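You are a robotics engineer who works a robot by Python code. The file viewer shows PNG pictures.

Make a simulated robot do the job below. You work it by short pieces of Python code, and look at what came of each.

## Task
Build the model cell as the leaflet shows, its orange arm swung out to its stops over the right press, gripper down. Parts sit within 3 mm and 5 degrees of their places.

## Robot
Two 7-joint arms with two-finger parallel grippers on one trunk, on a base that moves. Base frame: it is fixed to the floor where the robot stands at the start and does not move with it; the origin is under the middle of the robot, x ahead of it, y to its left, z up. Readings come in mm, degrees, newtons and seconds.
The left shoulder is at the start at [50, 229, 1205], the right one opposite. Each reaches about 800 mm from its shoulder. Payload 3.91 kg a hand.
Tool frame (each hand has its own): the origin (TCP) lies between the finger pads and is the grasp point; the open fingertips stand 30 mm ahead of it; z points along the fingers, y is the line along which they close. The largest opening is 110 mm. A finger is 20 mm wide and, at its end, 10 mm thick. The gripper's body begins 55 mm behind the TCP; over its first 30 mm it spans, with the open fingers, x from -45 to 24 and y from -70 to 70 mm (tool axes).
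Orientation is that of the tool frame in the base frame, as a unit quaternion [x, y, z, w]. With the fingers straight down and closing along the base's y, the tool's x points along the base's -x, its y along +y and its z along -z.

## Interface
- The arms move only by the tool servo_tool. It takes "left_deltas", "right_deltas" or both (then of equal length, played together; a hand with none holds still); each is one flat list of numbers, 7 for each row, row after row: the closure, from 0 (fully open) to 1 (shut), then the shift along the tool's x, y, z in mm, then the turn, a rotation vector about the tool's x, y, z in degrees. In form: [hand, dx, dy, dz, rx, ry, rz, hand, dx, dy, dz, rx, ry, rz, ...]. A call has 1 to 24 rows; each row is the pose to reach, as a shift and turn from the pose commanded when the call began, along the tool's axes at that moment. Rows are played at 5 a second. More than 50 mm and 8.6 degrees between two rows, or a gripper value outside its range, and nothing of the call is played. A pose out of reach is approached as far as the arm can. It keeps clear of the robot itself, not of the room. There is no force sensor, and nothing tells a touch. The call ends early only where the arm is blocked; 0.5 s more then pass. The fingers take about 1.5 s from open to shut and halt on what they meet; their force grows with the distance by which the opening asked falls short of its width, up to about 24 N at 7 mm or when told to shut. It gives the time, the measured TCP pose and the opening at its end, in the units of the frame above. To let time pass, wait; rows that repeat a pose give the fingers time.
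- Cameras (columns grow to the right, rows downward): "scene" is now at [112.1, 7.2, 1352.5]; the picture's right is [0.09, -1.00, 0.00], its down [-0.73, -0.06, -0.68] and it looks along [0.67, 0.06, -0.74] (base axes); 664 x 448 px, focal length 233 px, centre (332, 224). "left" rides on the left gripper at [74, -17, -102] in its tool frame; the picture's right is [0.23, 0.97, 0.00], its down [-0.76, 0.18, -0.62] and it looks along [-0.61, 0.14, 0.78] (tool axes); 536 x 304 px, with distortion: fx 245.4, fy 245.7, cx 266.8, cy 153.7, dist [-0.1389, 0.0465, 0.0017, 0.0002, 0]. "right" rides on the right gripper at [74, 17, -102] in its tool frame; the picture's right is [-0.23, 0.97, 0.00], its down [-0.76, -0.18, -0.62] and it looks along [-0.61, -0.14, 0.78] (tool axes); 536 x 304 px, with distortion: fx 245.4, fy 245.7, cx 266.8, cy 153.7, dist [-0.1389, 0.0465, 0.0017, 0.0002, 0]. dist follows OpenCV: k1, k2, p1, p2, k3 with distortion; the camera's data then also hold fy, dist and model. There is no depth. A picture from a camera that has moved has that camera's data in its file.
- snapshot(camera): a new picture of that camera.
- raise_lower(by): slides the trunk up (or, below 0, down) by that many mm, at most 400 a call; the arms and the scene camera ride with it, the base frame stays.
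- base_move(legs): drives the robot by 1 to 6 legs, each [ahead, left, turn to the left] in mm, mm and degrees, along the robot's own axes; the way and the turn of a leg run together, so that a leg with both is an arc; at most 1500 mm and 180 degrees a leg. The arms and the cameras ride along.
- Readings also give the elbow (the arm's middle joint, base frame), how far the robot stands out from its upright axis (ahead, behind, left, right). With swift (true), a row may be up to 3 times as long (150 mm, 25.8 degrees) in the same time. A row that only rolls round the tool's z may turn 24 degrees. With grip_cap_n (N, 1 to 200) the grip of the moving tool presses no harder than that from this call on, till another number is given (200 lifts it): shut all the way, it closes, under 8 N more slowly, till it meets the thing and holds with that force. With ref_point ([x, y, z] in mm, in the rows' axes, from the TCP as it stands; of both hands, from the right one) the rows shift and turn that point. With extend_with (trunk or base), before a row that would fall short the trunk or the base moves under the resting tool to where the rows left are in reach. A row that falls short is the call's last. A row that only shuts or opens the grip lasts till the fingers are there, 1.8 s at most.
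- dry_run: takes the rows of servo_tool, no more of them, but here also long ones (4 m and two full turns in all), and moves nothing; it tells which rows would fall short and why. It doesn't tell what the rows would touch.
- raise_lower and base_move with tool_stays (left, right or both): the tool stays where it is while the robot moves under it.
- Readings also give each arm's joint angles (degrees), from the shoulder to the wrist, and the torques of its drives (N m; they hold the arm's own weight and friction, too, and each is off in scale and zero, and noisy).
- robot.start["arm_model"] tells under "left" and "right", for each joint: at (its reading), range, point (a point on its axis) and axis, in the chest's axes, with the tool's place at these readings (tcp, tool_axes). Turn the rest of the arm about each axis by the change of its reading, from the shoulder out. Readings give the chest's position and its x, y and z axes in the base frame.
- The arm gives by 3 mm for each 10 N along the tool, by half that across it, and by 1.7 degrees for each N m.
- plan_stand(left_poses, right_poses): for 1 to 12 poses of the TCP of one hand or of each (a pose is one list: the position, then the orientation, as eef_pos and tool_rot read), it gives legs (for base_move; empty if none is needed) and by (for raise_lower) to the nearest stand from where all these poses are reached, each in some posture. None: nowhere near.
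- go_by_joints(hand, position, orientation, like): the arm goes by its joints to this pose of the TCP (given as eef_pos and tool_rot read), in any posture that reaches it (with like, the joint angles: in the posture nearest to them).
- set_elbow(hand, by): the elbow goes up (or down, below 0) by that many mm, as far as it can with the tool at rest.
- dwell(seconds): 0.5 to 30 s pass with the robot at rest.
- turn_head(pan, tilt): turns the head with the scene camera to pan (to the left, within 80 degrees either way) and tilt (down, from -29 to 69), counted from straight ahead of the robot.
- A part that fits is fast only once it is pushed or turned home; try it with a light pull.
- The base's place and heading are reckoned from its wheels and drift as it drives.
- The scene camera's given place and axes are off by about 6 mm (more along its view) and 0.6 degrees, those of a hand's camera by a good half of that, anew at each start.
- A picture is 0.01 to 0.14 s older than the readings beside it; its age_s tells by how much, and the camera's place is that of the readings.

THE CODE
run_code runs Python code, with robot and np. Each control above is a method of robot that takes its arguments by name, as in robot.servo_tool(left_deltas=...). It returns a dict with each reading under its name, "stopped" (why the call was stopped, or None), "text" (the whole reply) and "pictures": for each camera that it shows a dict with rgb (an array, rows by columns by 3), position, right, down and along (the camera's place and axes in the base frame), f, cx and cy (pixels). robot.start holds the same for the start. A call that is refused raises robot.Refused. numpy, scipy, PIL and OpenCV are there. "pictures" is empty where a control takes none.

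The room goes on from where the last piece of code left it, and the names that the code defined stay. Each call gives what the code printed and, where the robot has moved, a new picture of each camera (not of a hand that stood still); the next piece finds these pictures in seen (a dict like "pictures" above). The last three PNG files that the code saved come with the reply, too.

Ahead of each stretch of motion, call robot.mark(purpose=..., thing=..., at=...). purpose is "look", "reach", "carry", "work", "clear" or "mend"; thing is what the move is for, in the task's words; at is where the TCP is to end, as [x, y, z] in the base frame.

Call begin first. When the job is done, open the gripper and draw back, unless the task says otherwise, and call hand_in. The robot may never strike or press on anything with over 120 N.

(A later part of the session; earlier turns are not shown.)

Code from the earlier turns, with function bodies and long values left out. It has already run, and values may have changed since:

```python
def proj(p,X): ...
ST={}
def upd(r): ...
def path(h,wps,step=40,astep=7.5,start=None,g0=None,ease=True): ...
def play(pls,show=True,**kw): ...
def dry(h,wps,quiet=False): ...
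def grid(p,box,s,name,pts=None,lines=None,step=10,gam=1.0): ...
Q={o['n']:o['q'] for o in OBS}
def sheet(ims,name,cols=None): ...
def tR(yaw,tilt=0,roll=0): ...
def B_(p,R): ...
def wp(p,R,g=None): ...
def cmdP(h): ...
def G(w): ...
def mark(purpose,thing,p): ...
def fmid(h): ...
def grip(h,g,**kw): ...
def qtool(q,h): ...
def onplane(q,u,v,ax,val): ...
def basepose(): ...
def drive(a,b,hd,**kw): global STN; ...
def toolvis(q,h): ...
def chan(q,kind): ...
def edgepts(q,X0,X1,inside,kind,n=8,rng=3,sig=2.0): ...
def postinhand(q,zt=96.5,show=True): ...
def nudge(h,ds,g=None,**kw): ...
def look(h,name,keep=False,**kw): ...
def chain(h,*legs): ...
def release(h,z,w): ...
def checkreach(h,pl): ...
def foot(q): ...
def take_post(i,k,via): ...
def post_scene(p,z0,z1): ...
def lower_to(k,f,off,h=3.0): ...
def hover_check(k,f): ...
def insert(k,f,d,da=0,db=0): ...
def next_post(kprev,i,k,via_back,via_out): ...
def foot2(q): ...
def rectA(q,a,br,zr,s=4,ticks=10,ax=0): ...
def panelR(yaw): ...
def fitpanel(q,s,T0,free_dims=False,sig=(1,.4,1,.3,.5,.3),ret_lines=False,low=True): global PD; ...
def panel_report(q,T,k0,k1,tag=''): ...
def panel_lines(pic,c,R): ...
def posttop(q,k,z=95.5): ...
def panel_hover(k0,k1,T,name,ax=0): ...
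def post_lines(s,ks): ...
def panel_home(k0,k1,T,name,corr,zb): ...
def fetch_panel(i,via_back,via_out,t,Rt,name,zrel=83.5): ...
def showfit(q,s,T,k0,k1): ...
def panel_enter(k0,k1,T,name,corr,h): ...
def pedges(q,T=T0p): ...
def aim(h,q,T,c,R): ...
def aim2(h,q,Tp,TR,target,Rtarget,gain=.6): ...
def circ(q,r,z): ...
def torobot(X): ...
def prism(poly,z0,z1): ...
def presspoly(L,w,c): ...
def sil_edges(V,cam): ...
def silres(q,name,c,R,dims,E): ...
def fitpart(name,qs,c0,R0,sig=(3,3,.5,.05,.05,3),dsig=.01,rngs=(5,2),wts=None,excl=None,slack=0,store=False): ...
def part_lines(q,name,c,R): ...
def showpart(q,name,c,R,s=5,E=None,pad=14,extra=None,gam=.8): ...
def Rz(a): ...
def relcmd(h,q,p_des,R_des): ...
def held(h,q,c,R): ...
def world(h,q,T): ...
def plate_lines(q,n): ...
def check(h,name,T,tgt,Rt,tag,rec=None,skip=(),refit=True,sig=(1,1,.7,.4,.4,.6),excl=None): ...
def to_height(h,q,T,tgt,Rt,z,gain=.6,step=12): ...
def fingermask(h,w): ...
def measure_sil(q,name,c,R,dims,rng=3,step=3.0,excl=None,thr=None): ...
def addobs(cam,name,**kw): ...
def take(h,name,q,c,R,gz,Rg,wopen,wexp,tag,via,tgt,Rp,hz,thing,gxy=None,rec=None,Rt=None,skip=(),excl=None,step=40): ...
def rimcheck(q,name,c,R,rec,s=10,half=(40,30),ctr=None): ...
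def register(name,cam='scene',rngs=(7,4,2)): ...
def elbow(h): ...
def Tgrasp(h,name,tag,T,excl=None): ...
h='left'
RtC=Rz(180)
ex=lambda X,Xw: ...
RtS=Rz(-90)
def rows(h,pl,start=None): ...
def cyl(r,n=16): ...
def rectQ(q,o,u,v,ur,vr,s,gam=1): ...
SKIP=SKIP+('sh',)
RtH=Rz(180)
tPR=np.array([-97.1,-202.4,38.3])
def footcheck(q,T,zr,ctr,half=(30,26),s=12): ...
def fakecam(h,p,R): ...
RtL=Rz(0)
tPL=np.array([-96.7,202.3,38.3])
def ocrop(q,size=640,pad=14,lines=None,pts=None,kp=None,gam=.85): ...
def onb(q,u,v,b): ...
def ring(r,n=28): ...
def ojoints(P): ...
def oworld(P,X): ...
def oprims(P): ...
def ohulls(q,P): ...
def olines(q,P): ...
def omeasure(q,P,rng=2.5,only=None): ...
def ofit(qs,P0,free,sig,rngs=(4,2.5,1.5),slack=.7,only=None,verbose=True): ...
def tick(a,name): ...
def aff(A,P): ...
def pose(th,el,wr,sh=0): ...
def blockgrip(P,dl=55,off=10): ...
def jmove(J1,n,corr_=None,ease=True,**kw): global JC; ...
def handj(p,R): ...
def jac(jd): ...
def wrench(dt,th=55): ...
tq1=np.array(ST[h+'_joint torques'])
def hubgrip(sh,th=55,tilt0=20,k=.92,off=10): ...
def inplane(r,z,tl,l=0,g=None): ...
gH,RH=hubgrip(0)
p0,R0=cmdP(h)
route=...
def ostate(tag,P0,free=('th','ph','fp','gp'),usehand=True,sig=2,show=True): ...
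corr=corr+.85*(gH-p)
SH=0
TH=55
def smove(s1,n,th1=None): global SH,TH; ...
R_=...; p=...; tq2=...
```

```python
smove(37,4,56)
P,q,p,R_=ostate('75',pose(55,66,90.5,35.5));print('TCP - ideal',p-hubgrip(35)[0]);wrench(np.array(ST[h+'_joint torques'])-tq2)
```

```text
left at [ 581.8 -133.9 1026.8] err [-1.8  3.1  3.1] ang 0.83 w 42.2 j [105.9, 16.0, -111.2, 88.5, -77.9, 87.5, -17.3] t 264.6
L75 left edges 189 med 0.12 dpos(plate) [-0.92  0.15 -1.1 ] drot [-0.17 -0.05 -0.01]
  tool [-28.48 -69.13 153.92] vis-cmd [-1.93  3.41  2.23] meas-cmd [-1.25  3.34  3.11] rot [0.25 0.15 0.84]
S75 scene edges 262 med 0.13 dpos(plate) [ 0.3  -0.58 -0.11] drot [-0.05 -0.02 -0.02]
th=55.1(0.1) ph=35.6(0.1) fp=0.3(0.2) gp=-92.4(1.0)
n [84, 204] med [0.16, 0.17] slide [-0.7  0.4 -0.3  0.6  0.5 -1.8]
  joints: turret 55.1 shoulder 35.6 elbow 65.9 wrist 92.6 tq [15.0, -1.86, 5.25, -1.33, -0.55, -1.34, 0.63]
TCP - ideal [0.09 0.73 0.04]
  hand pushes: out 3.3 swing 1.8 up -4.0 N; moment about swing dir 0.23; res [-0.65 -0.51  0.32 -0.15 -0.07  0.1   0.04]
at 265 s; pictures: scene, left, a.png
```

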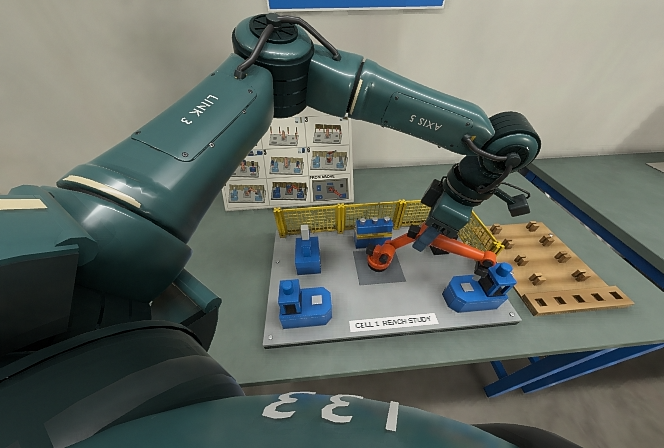

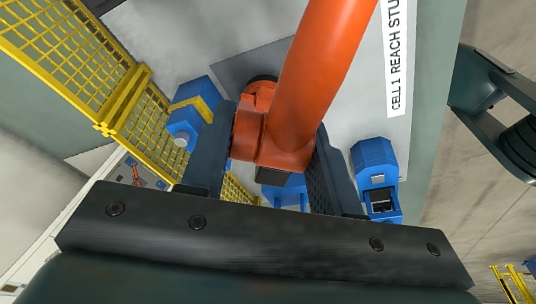

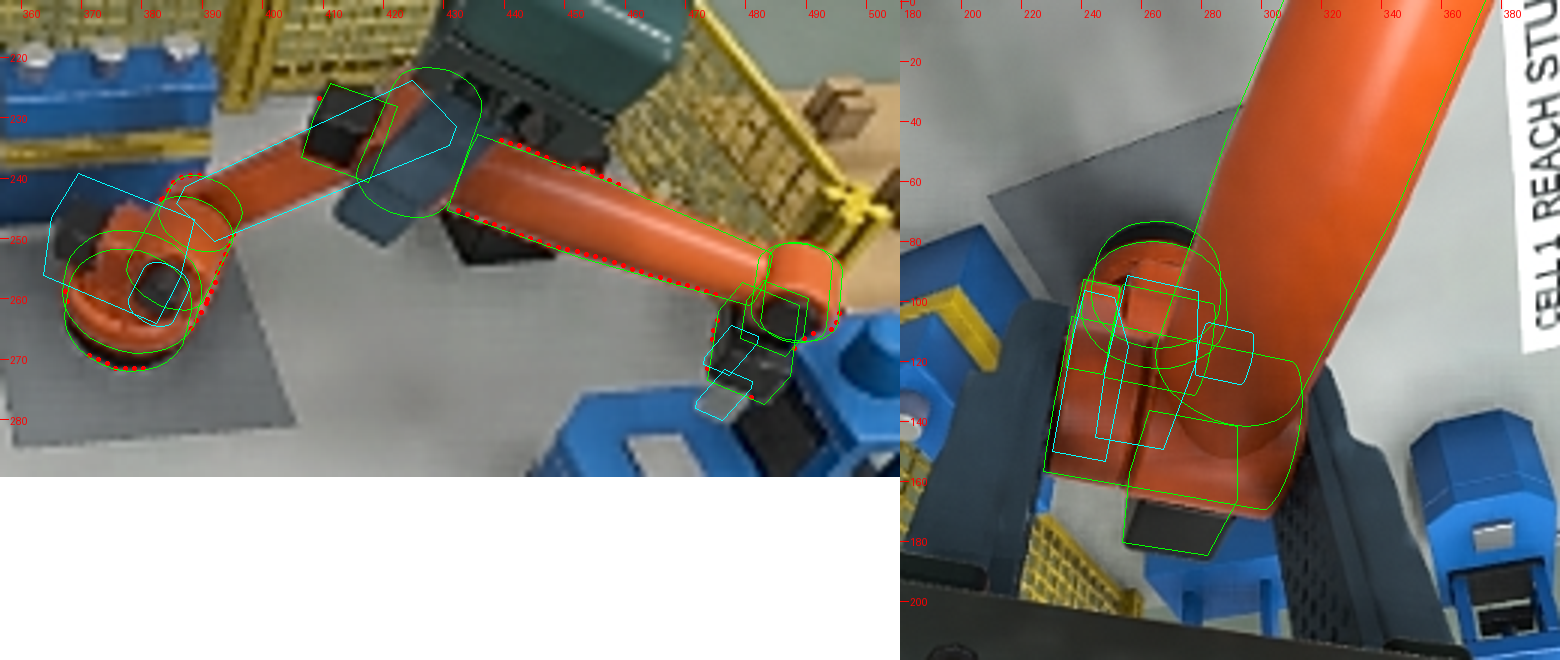

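```python
p1,_=hubgrip(38.2,56.4);_,R1=hubgrip(36,56)
play({h:[B_(p1+corr,R1)+(1.0,)]})
P,q,p,R_=ostate('76',pose(55,66,90.5,35.5));print('TCP - ideal',p-hubgrip(35)[0]);wrench(np.array(ST[h+'_joint torques'])-tq2)
```

```text
left at [ 581.8 -134.  1026.8] err [-1.6  5.   4.6] ang 1.05 w 42.2 j [105.8, 15.9, -111.2, 88.2, -77.9, 87.6, -17.4] t 264.9
L76 left edges 189 med 0.12 dpos(plate) [-0.97  0.11 -1.28] drot [-0.22 -0.05 -0.01]
  tool [-28.49 -69.15 153.85] vis-cmd [-1.35  5.36  3.62] meas-cmd [-0.67  5.2   4.57] rot [ 0.23 -0.85  0.83]
S76 scene edges 262 med 0.13 dpos(plate) [-0.04 -0.73 -0.36] drot [ 0.01 -0.03  0.01]
th=55.0(0.1) ph=35.7(0.1) fp=-0.0(0.2) gp=-92.2(1.0)
n [83, 205] med [0.16, 0.17] slide [-0.7  0.5 -0.4  0.7  0.6 -1.9]
  joints: turret 55.0 shoulder 35.7 elbow 65.7 wrist 92.2 tq [13.56, -2.36, 5.61, -1.79, -0.75, -2.23, 0.6]
TCP - ideal [ 0.07  0.71 -0.03]
  hand pushes: out 6.5 swing 4.6 up -7.4 N; moment about swing dir 0.18; res [-1.15 -0.24  0.61 -0.25 -0.08  0.13  0.03]
at 265 s; pictures: scene, a.png
```

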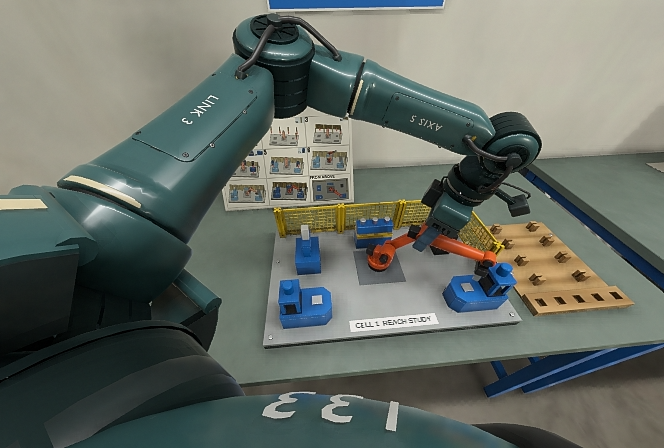

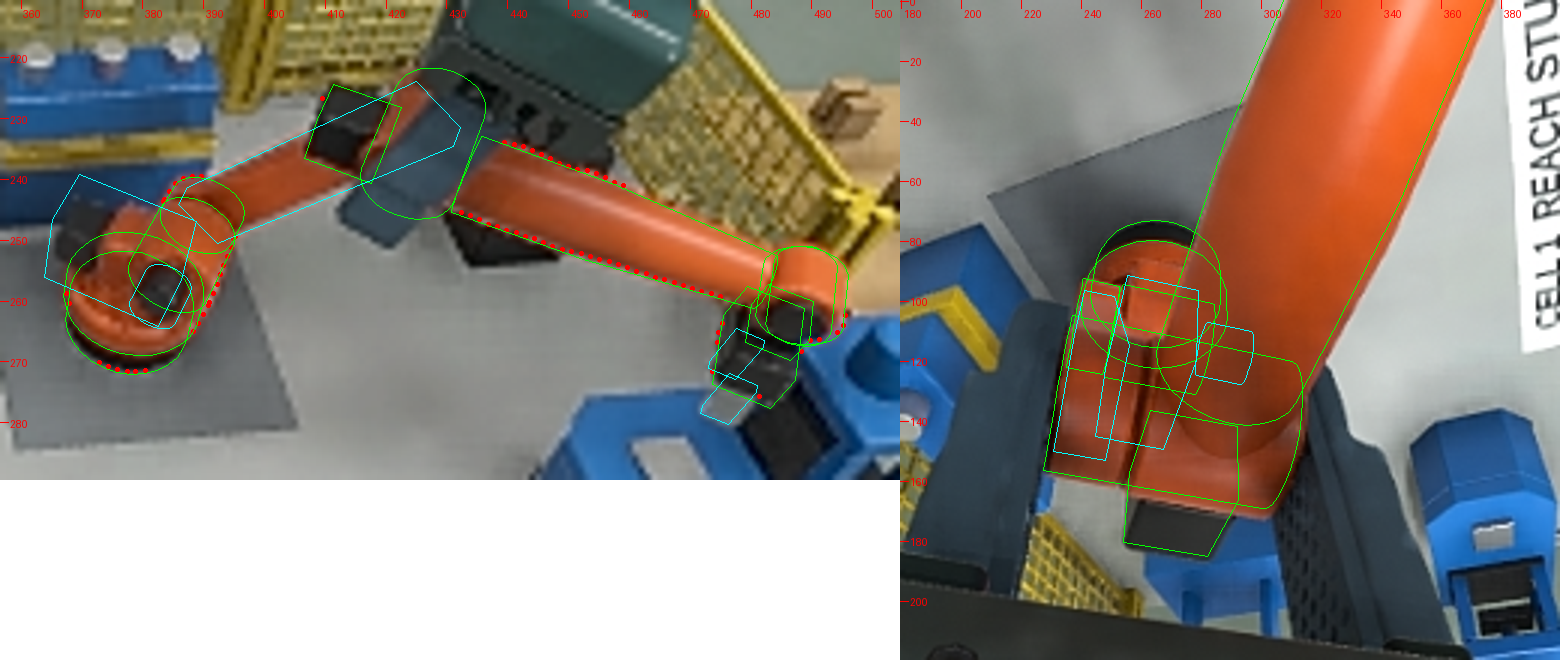

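```python
p1,_=hubgrip(36.6,55.7);_,R1=hubgrip(36,56);p1=p1+corr;zt=R1.apply([0,0,1])
rest=np.array([30,330,290.])
route=[wp(p1-30*zt,R1),wp(p1-85*zt,R1),wp([-35,10,290],tR(222,-4)),wp(rest,tR(215,0))]
if dry(h,route):
    mark('clear',"orange arm",rest)
    play({h:[B_(p1,R1)+(1.0,),B_(p1,R1)+(G(76),)]},show=False)
    play({h:chain(h,(route[:1],15,False),(route[1:2],28,False),(route[2:],48,True))})
    s=addobs('scene','S77',skip=SKIP,keep=False)
    P=ofit([s],pose(55,65.5,90.5,35.3),['th','ph','fp','gp'],{'_':2},rngs=(3,2,1.5))
    kp=np.vstack([V for k,(V,c) in oprims(P).items() if k in('base','ehub','motor','f1','f2','whub')])
    sheet([ocrop(s,900,pad=14,lines=olines(s,pose(55,65,90,35)),kp=kp),ocrop(s,900,pad=14,kp=kp)],'a.png',1)
    grid(s,(250,180,540,360),5,'b.png',step=50)
```

```text
every row is in reach
left at [ 563.4  268.  1163.1] err [-2.8 -1.2  1.1] ang 0.24 w 76.3 j [91.1, 100.4, -60.5, 124.9, -71.2, 114.8, -76.9] t 270.6
S77 scene edges 259 med 0.13 dpos(plate) [-0.28  0.53  0.31] drot [ 0.03  0.01 -0.04]
th=55.0(0.4) ph=34.8(0.3) fp=0.1(0.6) gp=-91.4(0.9)
n [103] med [0.12] slide [-0.2  0.5 -0.5]
at 271 s; pictures: scene, left, a.png, b.png
```

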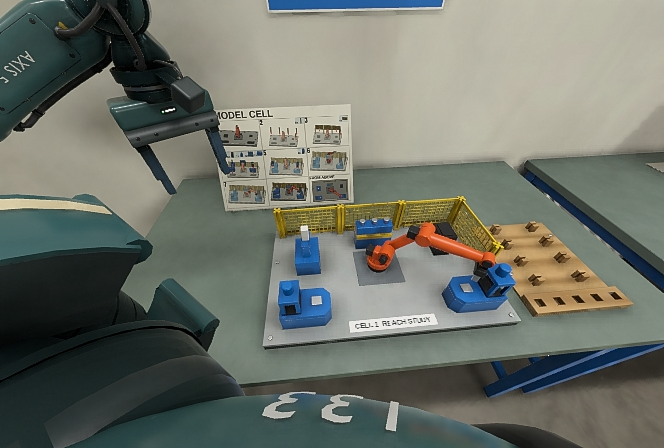

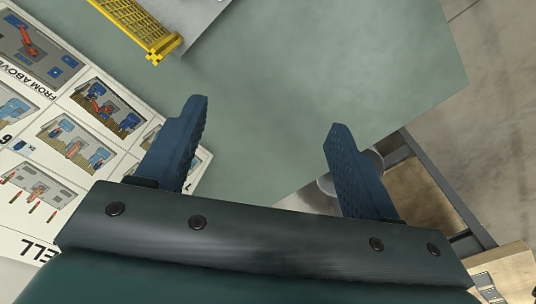

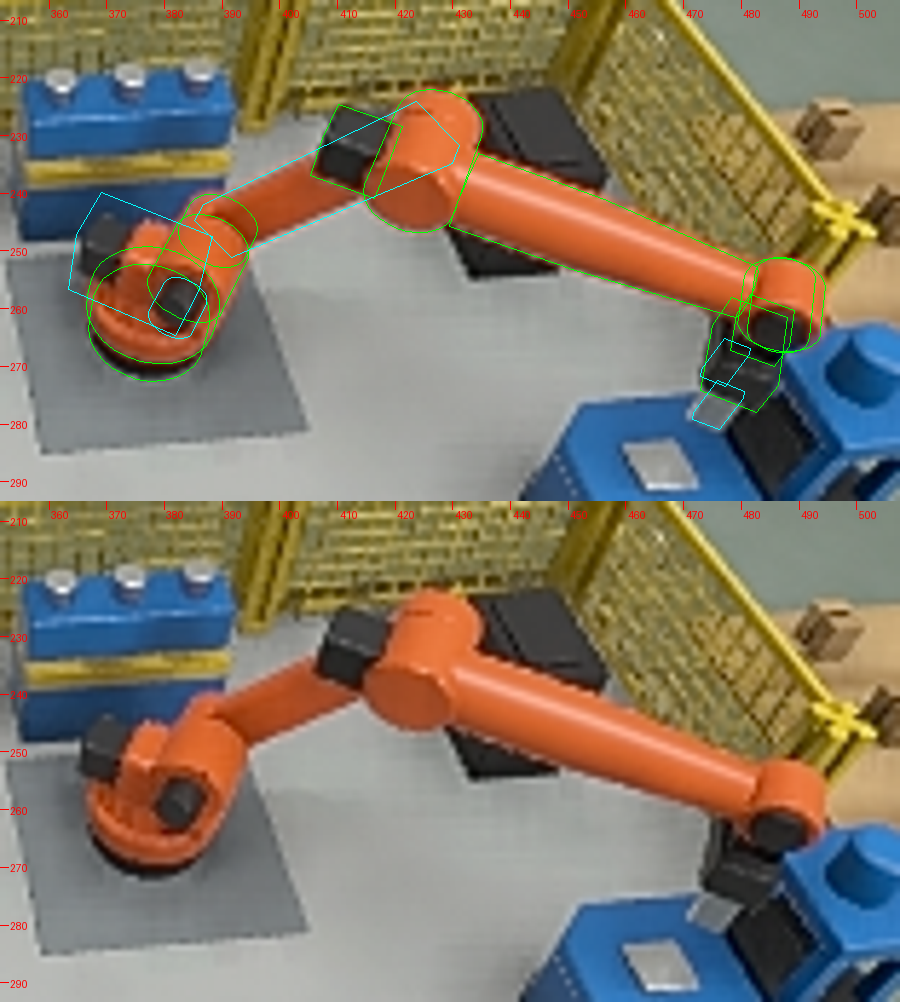

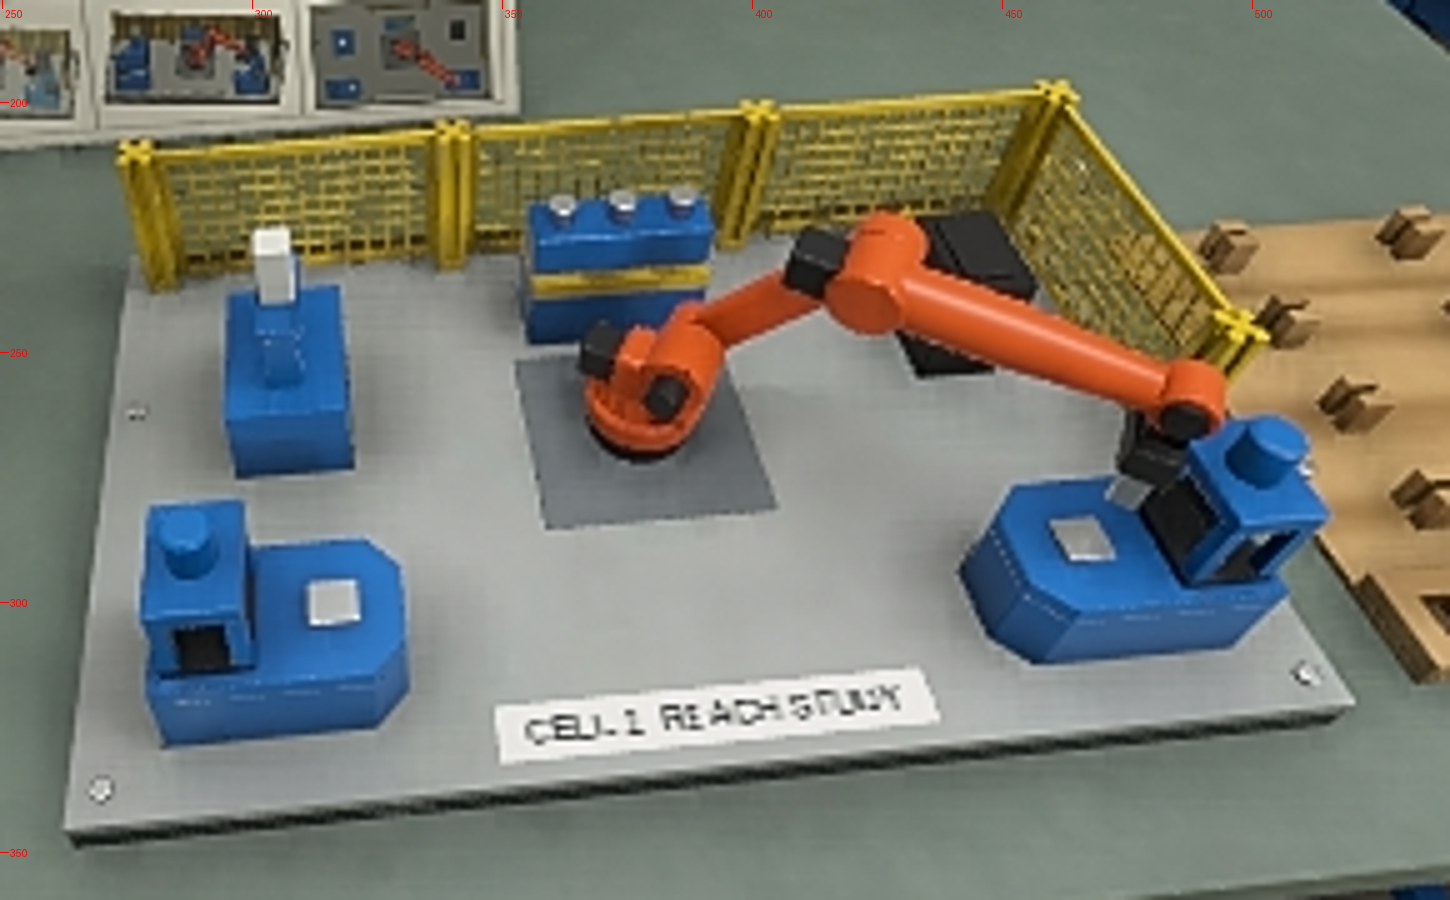

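```python
upd(robot.dwell(seconds=6))
s=addobs('scene','S78',skip=SKIP,keep=False)
P=ofit([s],pose(55,65.5,90.5,35.3),['th','ph','fp','gp'],{'_':2},rngs=(3,2,1.5))
print('wrist at',oworld(P,[[ojoints(P)[2][0],0,ojoints(P)[2][1]]]))
L=[]
for nm,c,R in(('big',[36.5,170.1,-5.8],Rz(0)),('sh',[85.6,.2,-5.8],RtS),('cab',[51.5,-169.9,-5.8],RtC),('base',[-96.5,175,-5.8],Rz(-90)),('base',[-96.6,-174.8,-5.8],Rz(90)),('head',tPL,RtL),('head',tPR,RtH)):
    L+=part_lines(s,nm,np.array(c,float),R)
for a_,b_ in((131.4,240),(131.4,80),(131.4,-80),(131.4,-240),(-28.5,-240)): L.append((proj(s,[[a_,b_,0],[a_,b_,95.5]]),'magenta'))
L.append((proj(s,[[131.4,240,93],[131.4,-240,93],[-28.5,-240,93]]),'magenta'))
grid(s,(260,185,530,350),5.5,'a.png',step=50,lines=L)
print(ST['left_width'],ST['right_width'],ST['clock'])
```

```text
S78 scene edges 259 med 0.12 dpos(plate) [ 0.18 -0.13 -0.11] drot [-0.03 -0.01 -0.01]
th=55.1(0.5) ph=34.8(0.3) fp=0.1(0.6) gp=-91.4(1.0)
n [100] med [0.13] slide [-0.1  0.3 -0.4]
wrist at [[ -95.93 -154.1   144.52]]
76.3 60.0 276.6
at 277 s; pictures: scene, a.png
```

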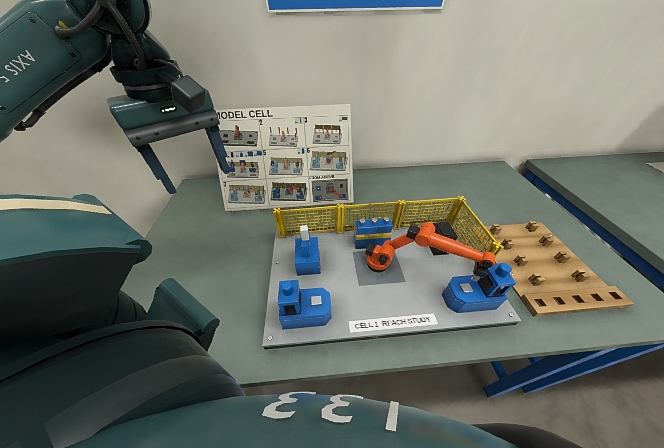

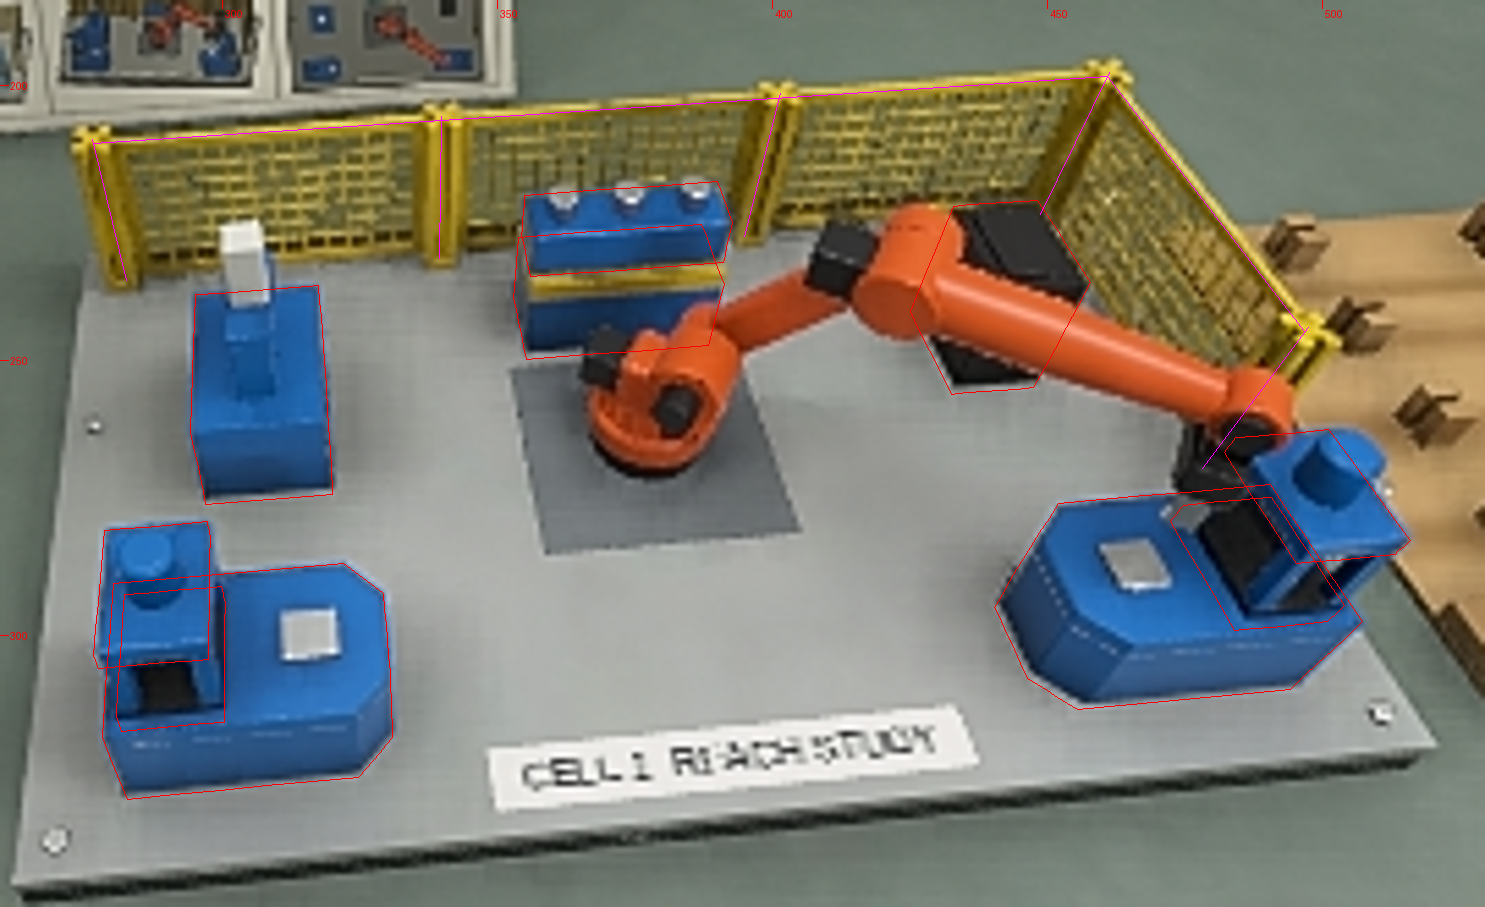

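Request:
hand_in()

```text
Handed in.
```

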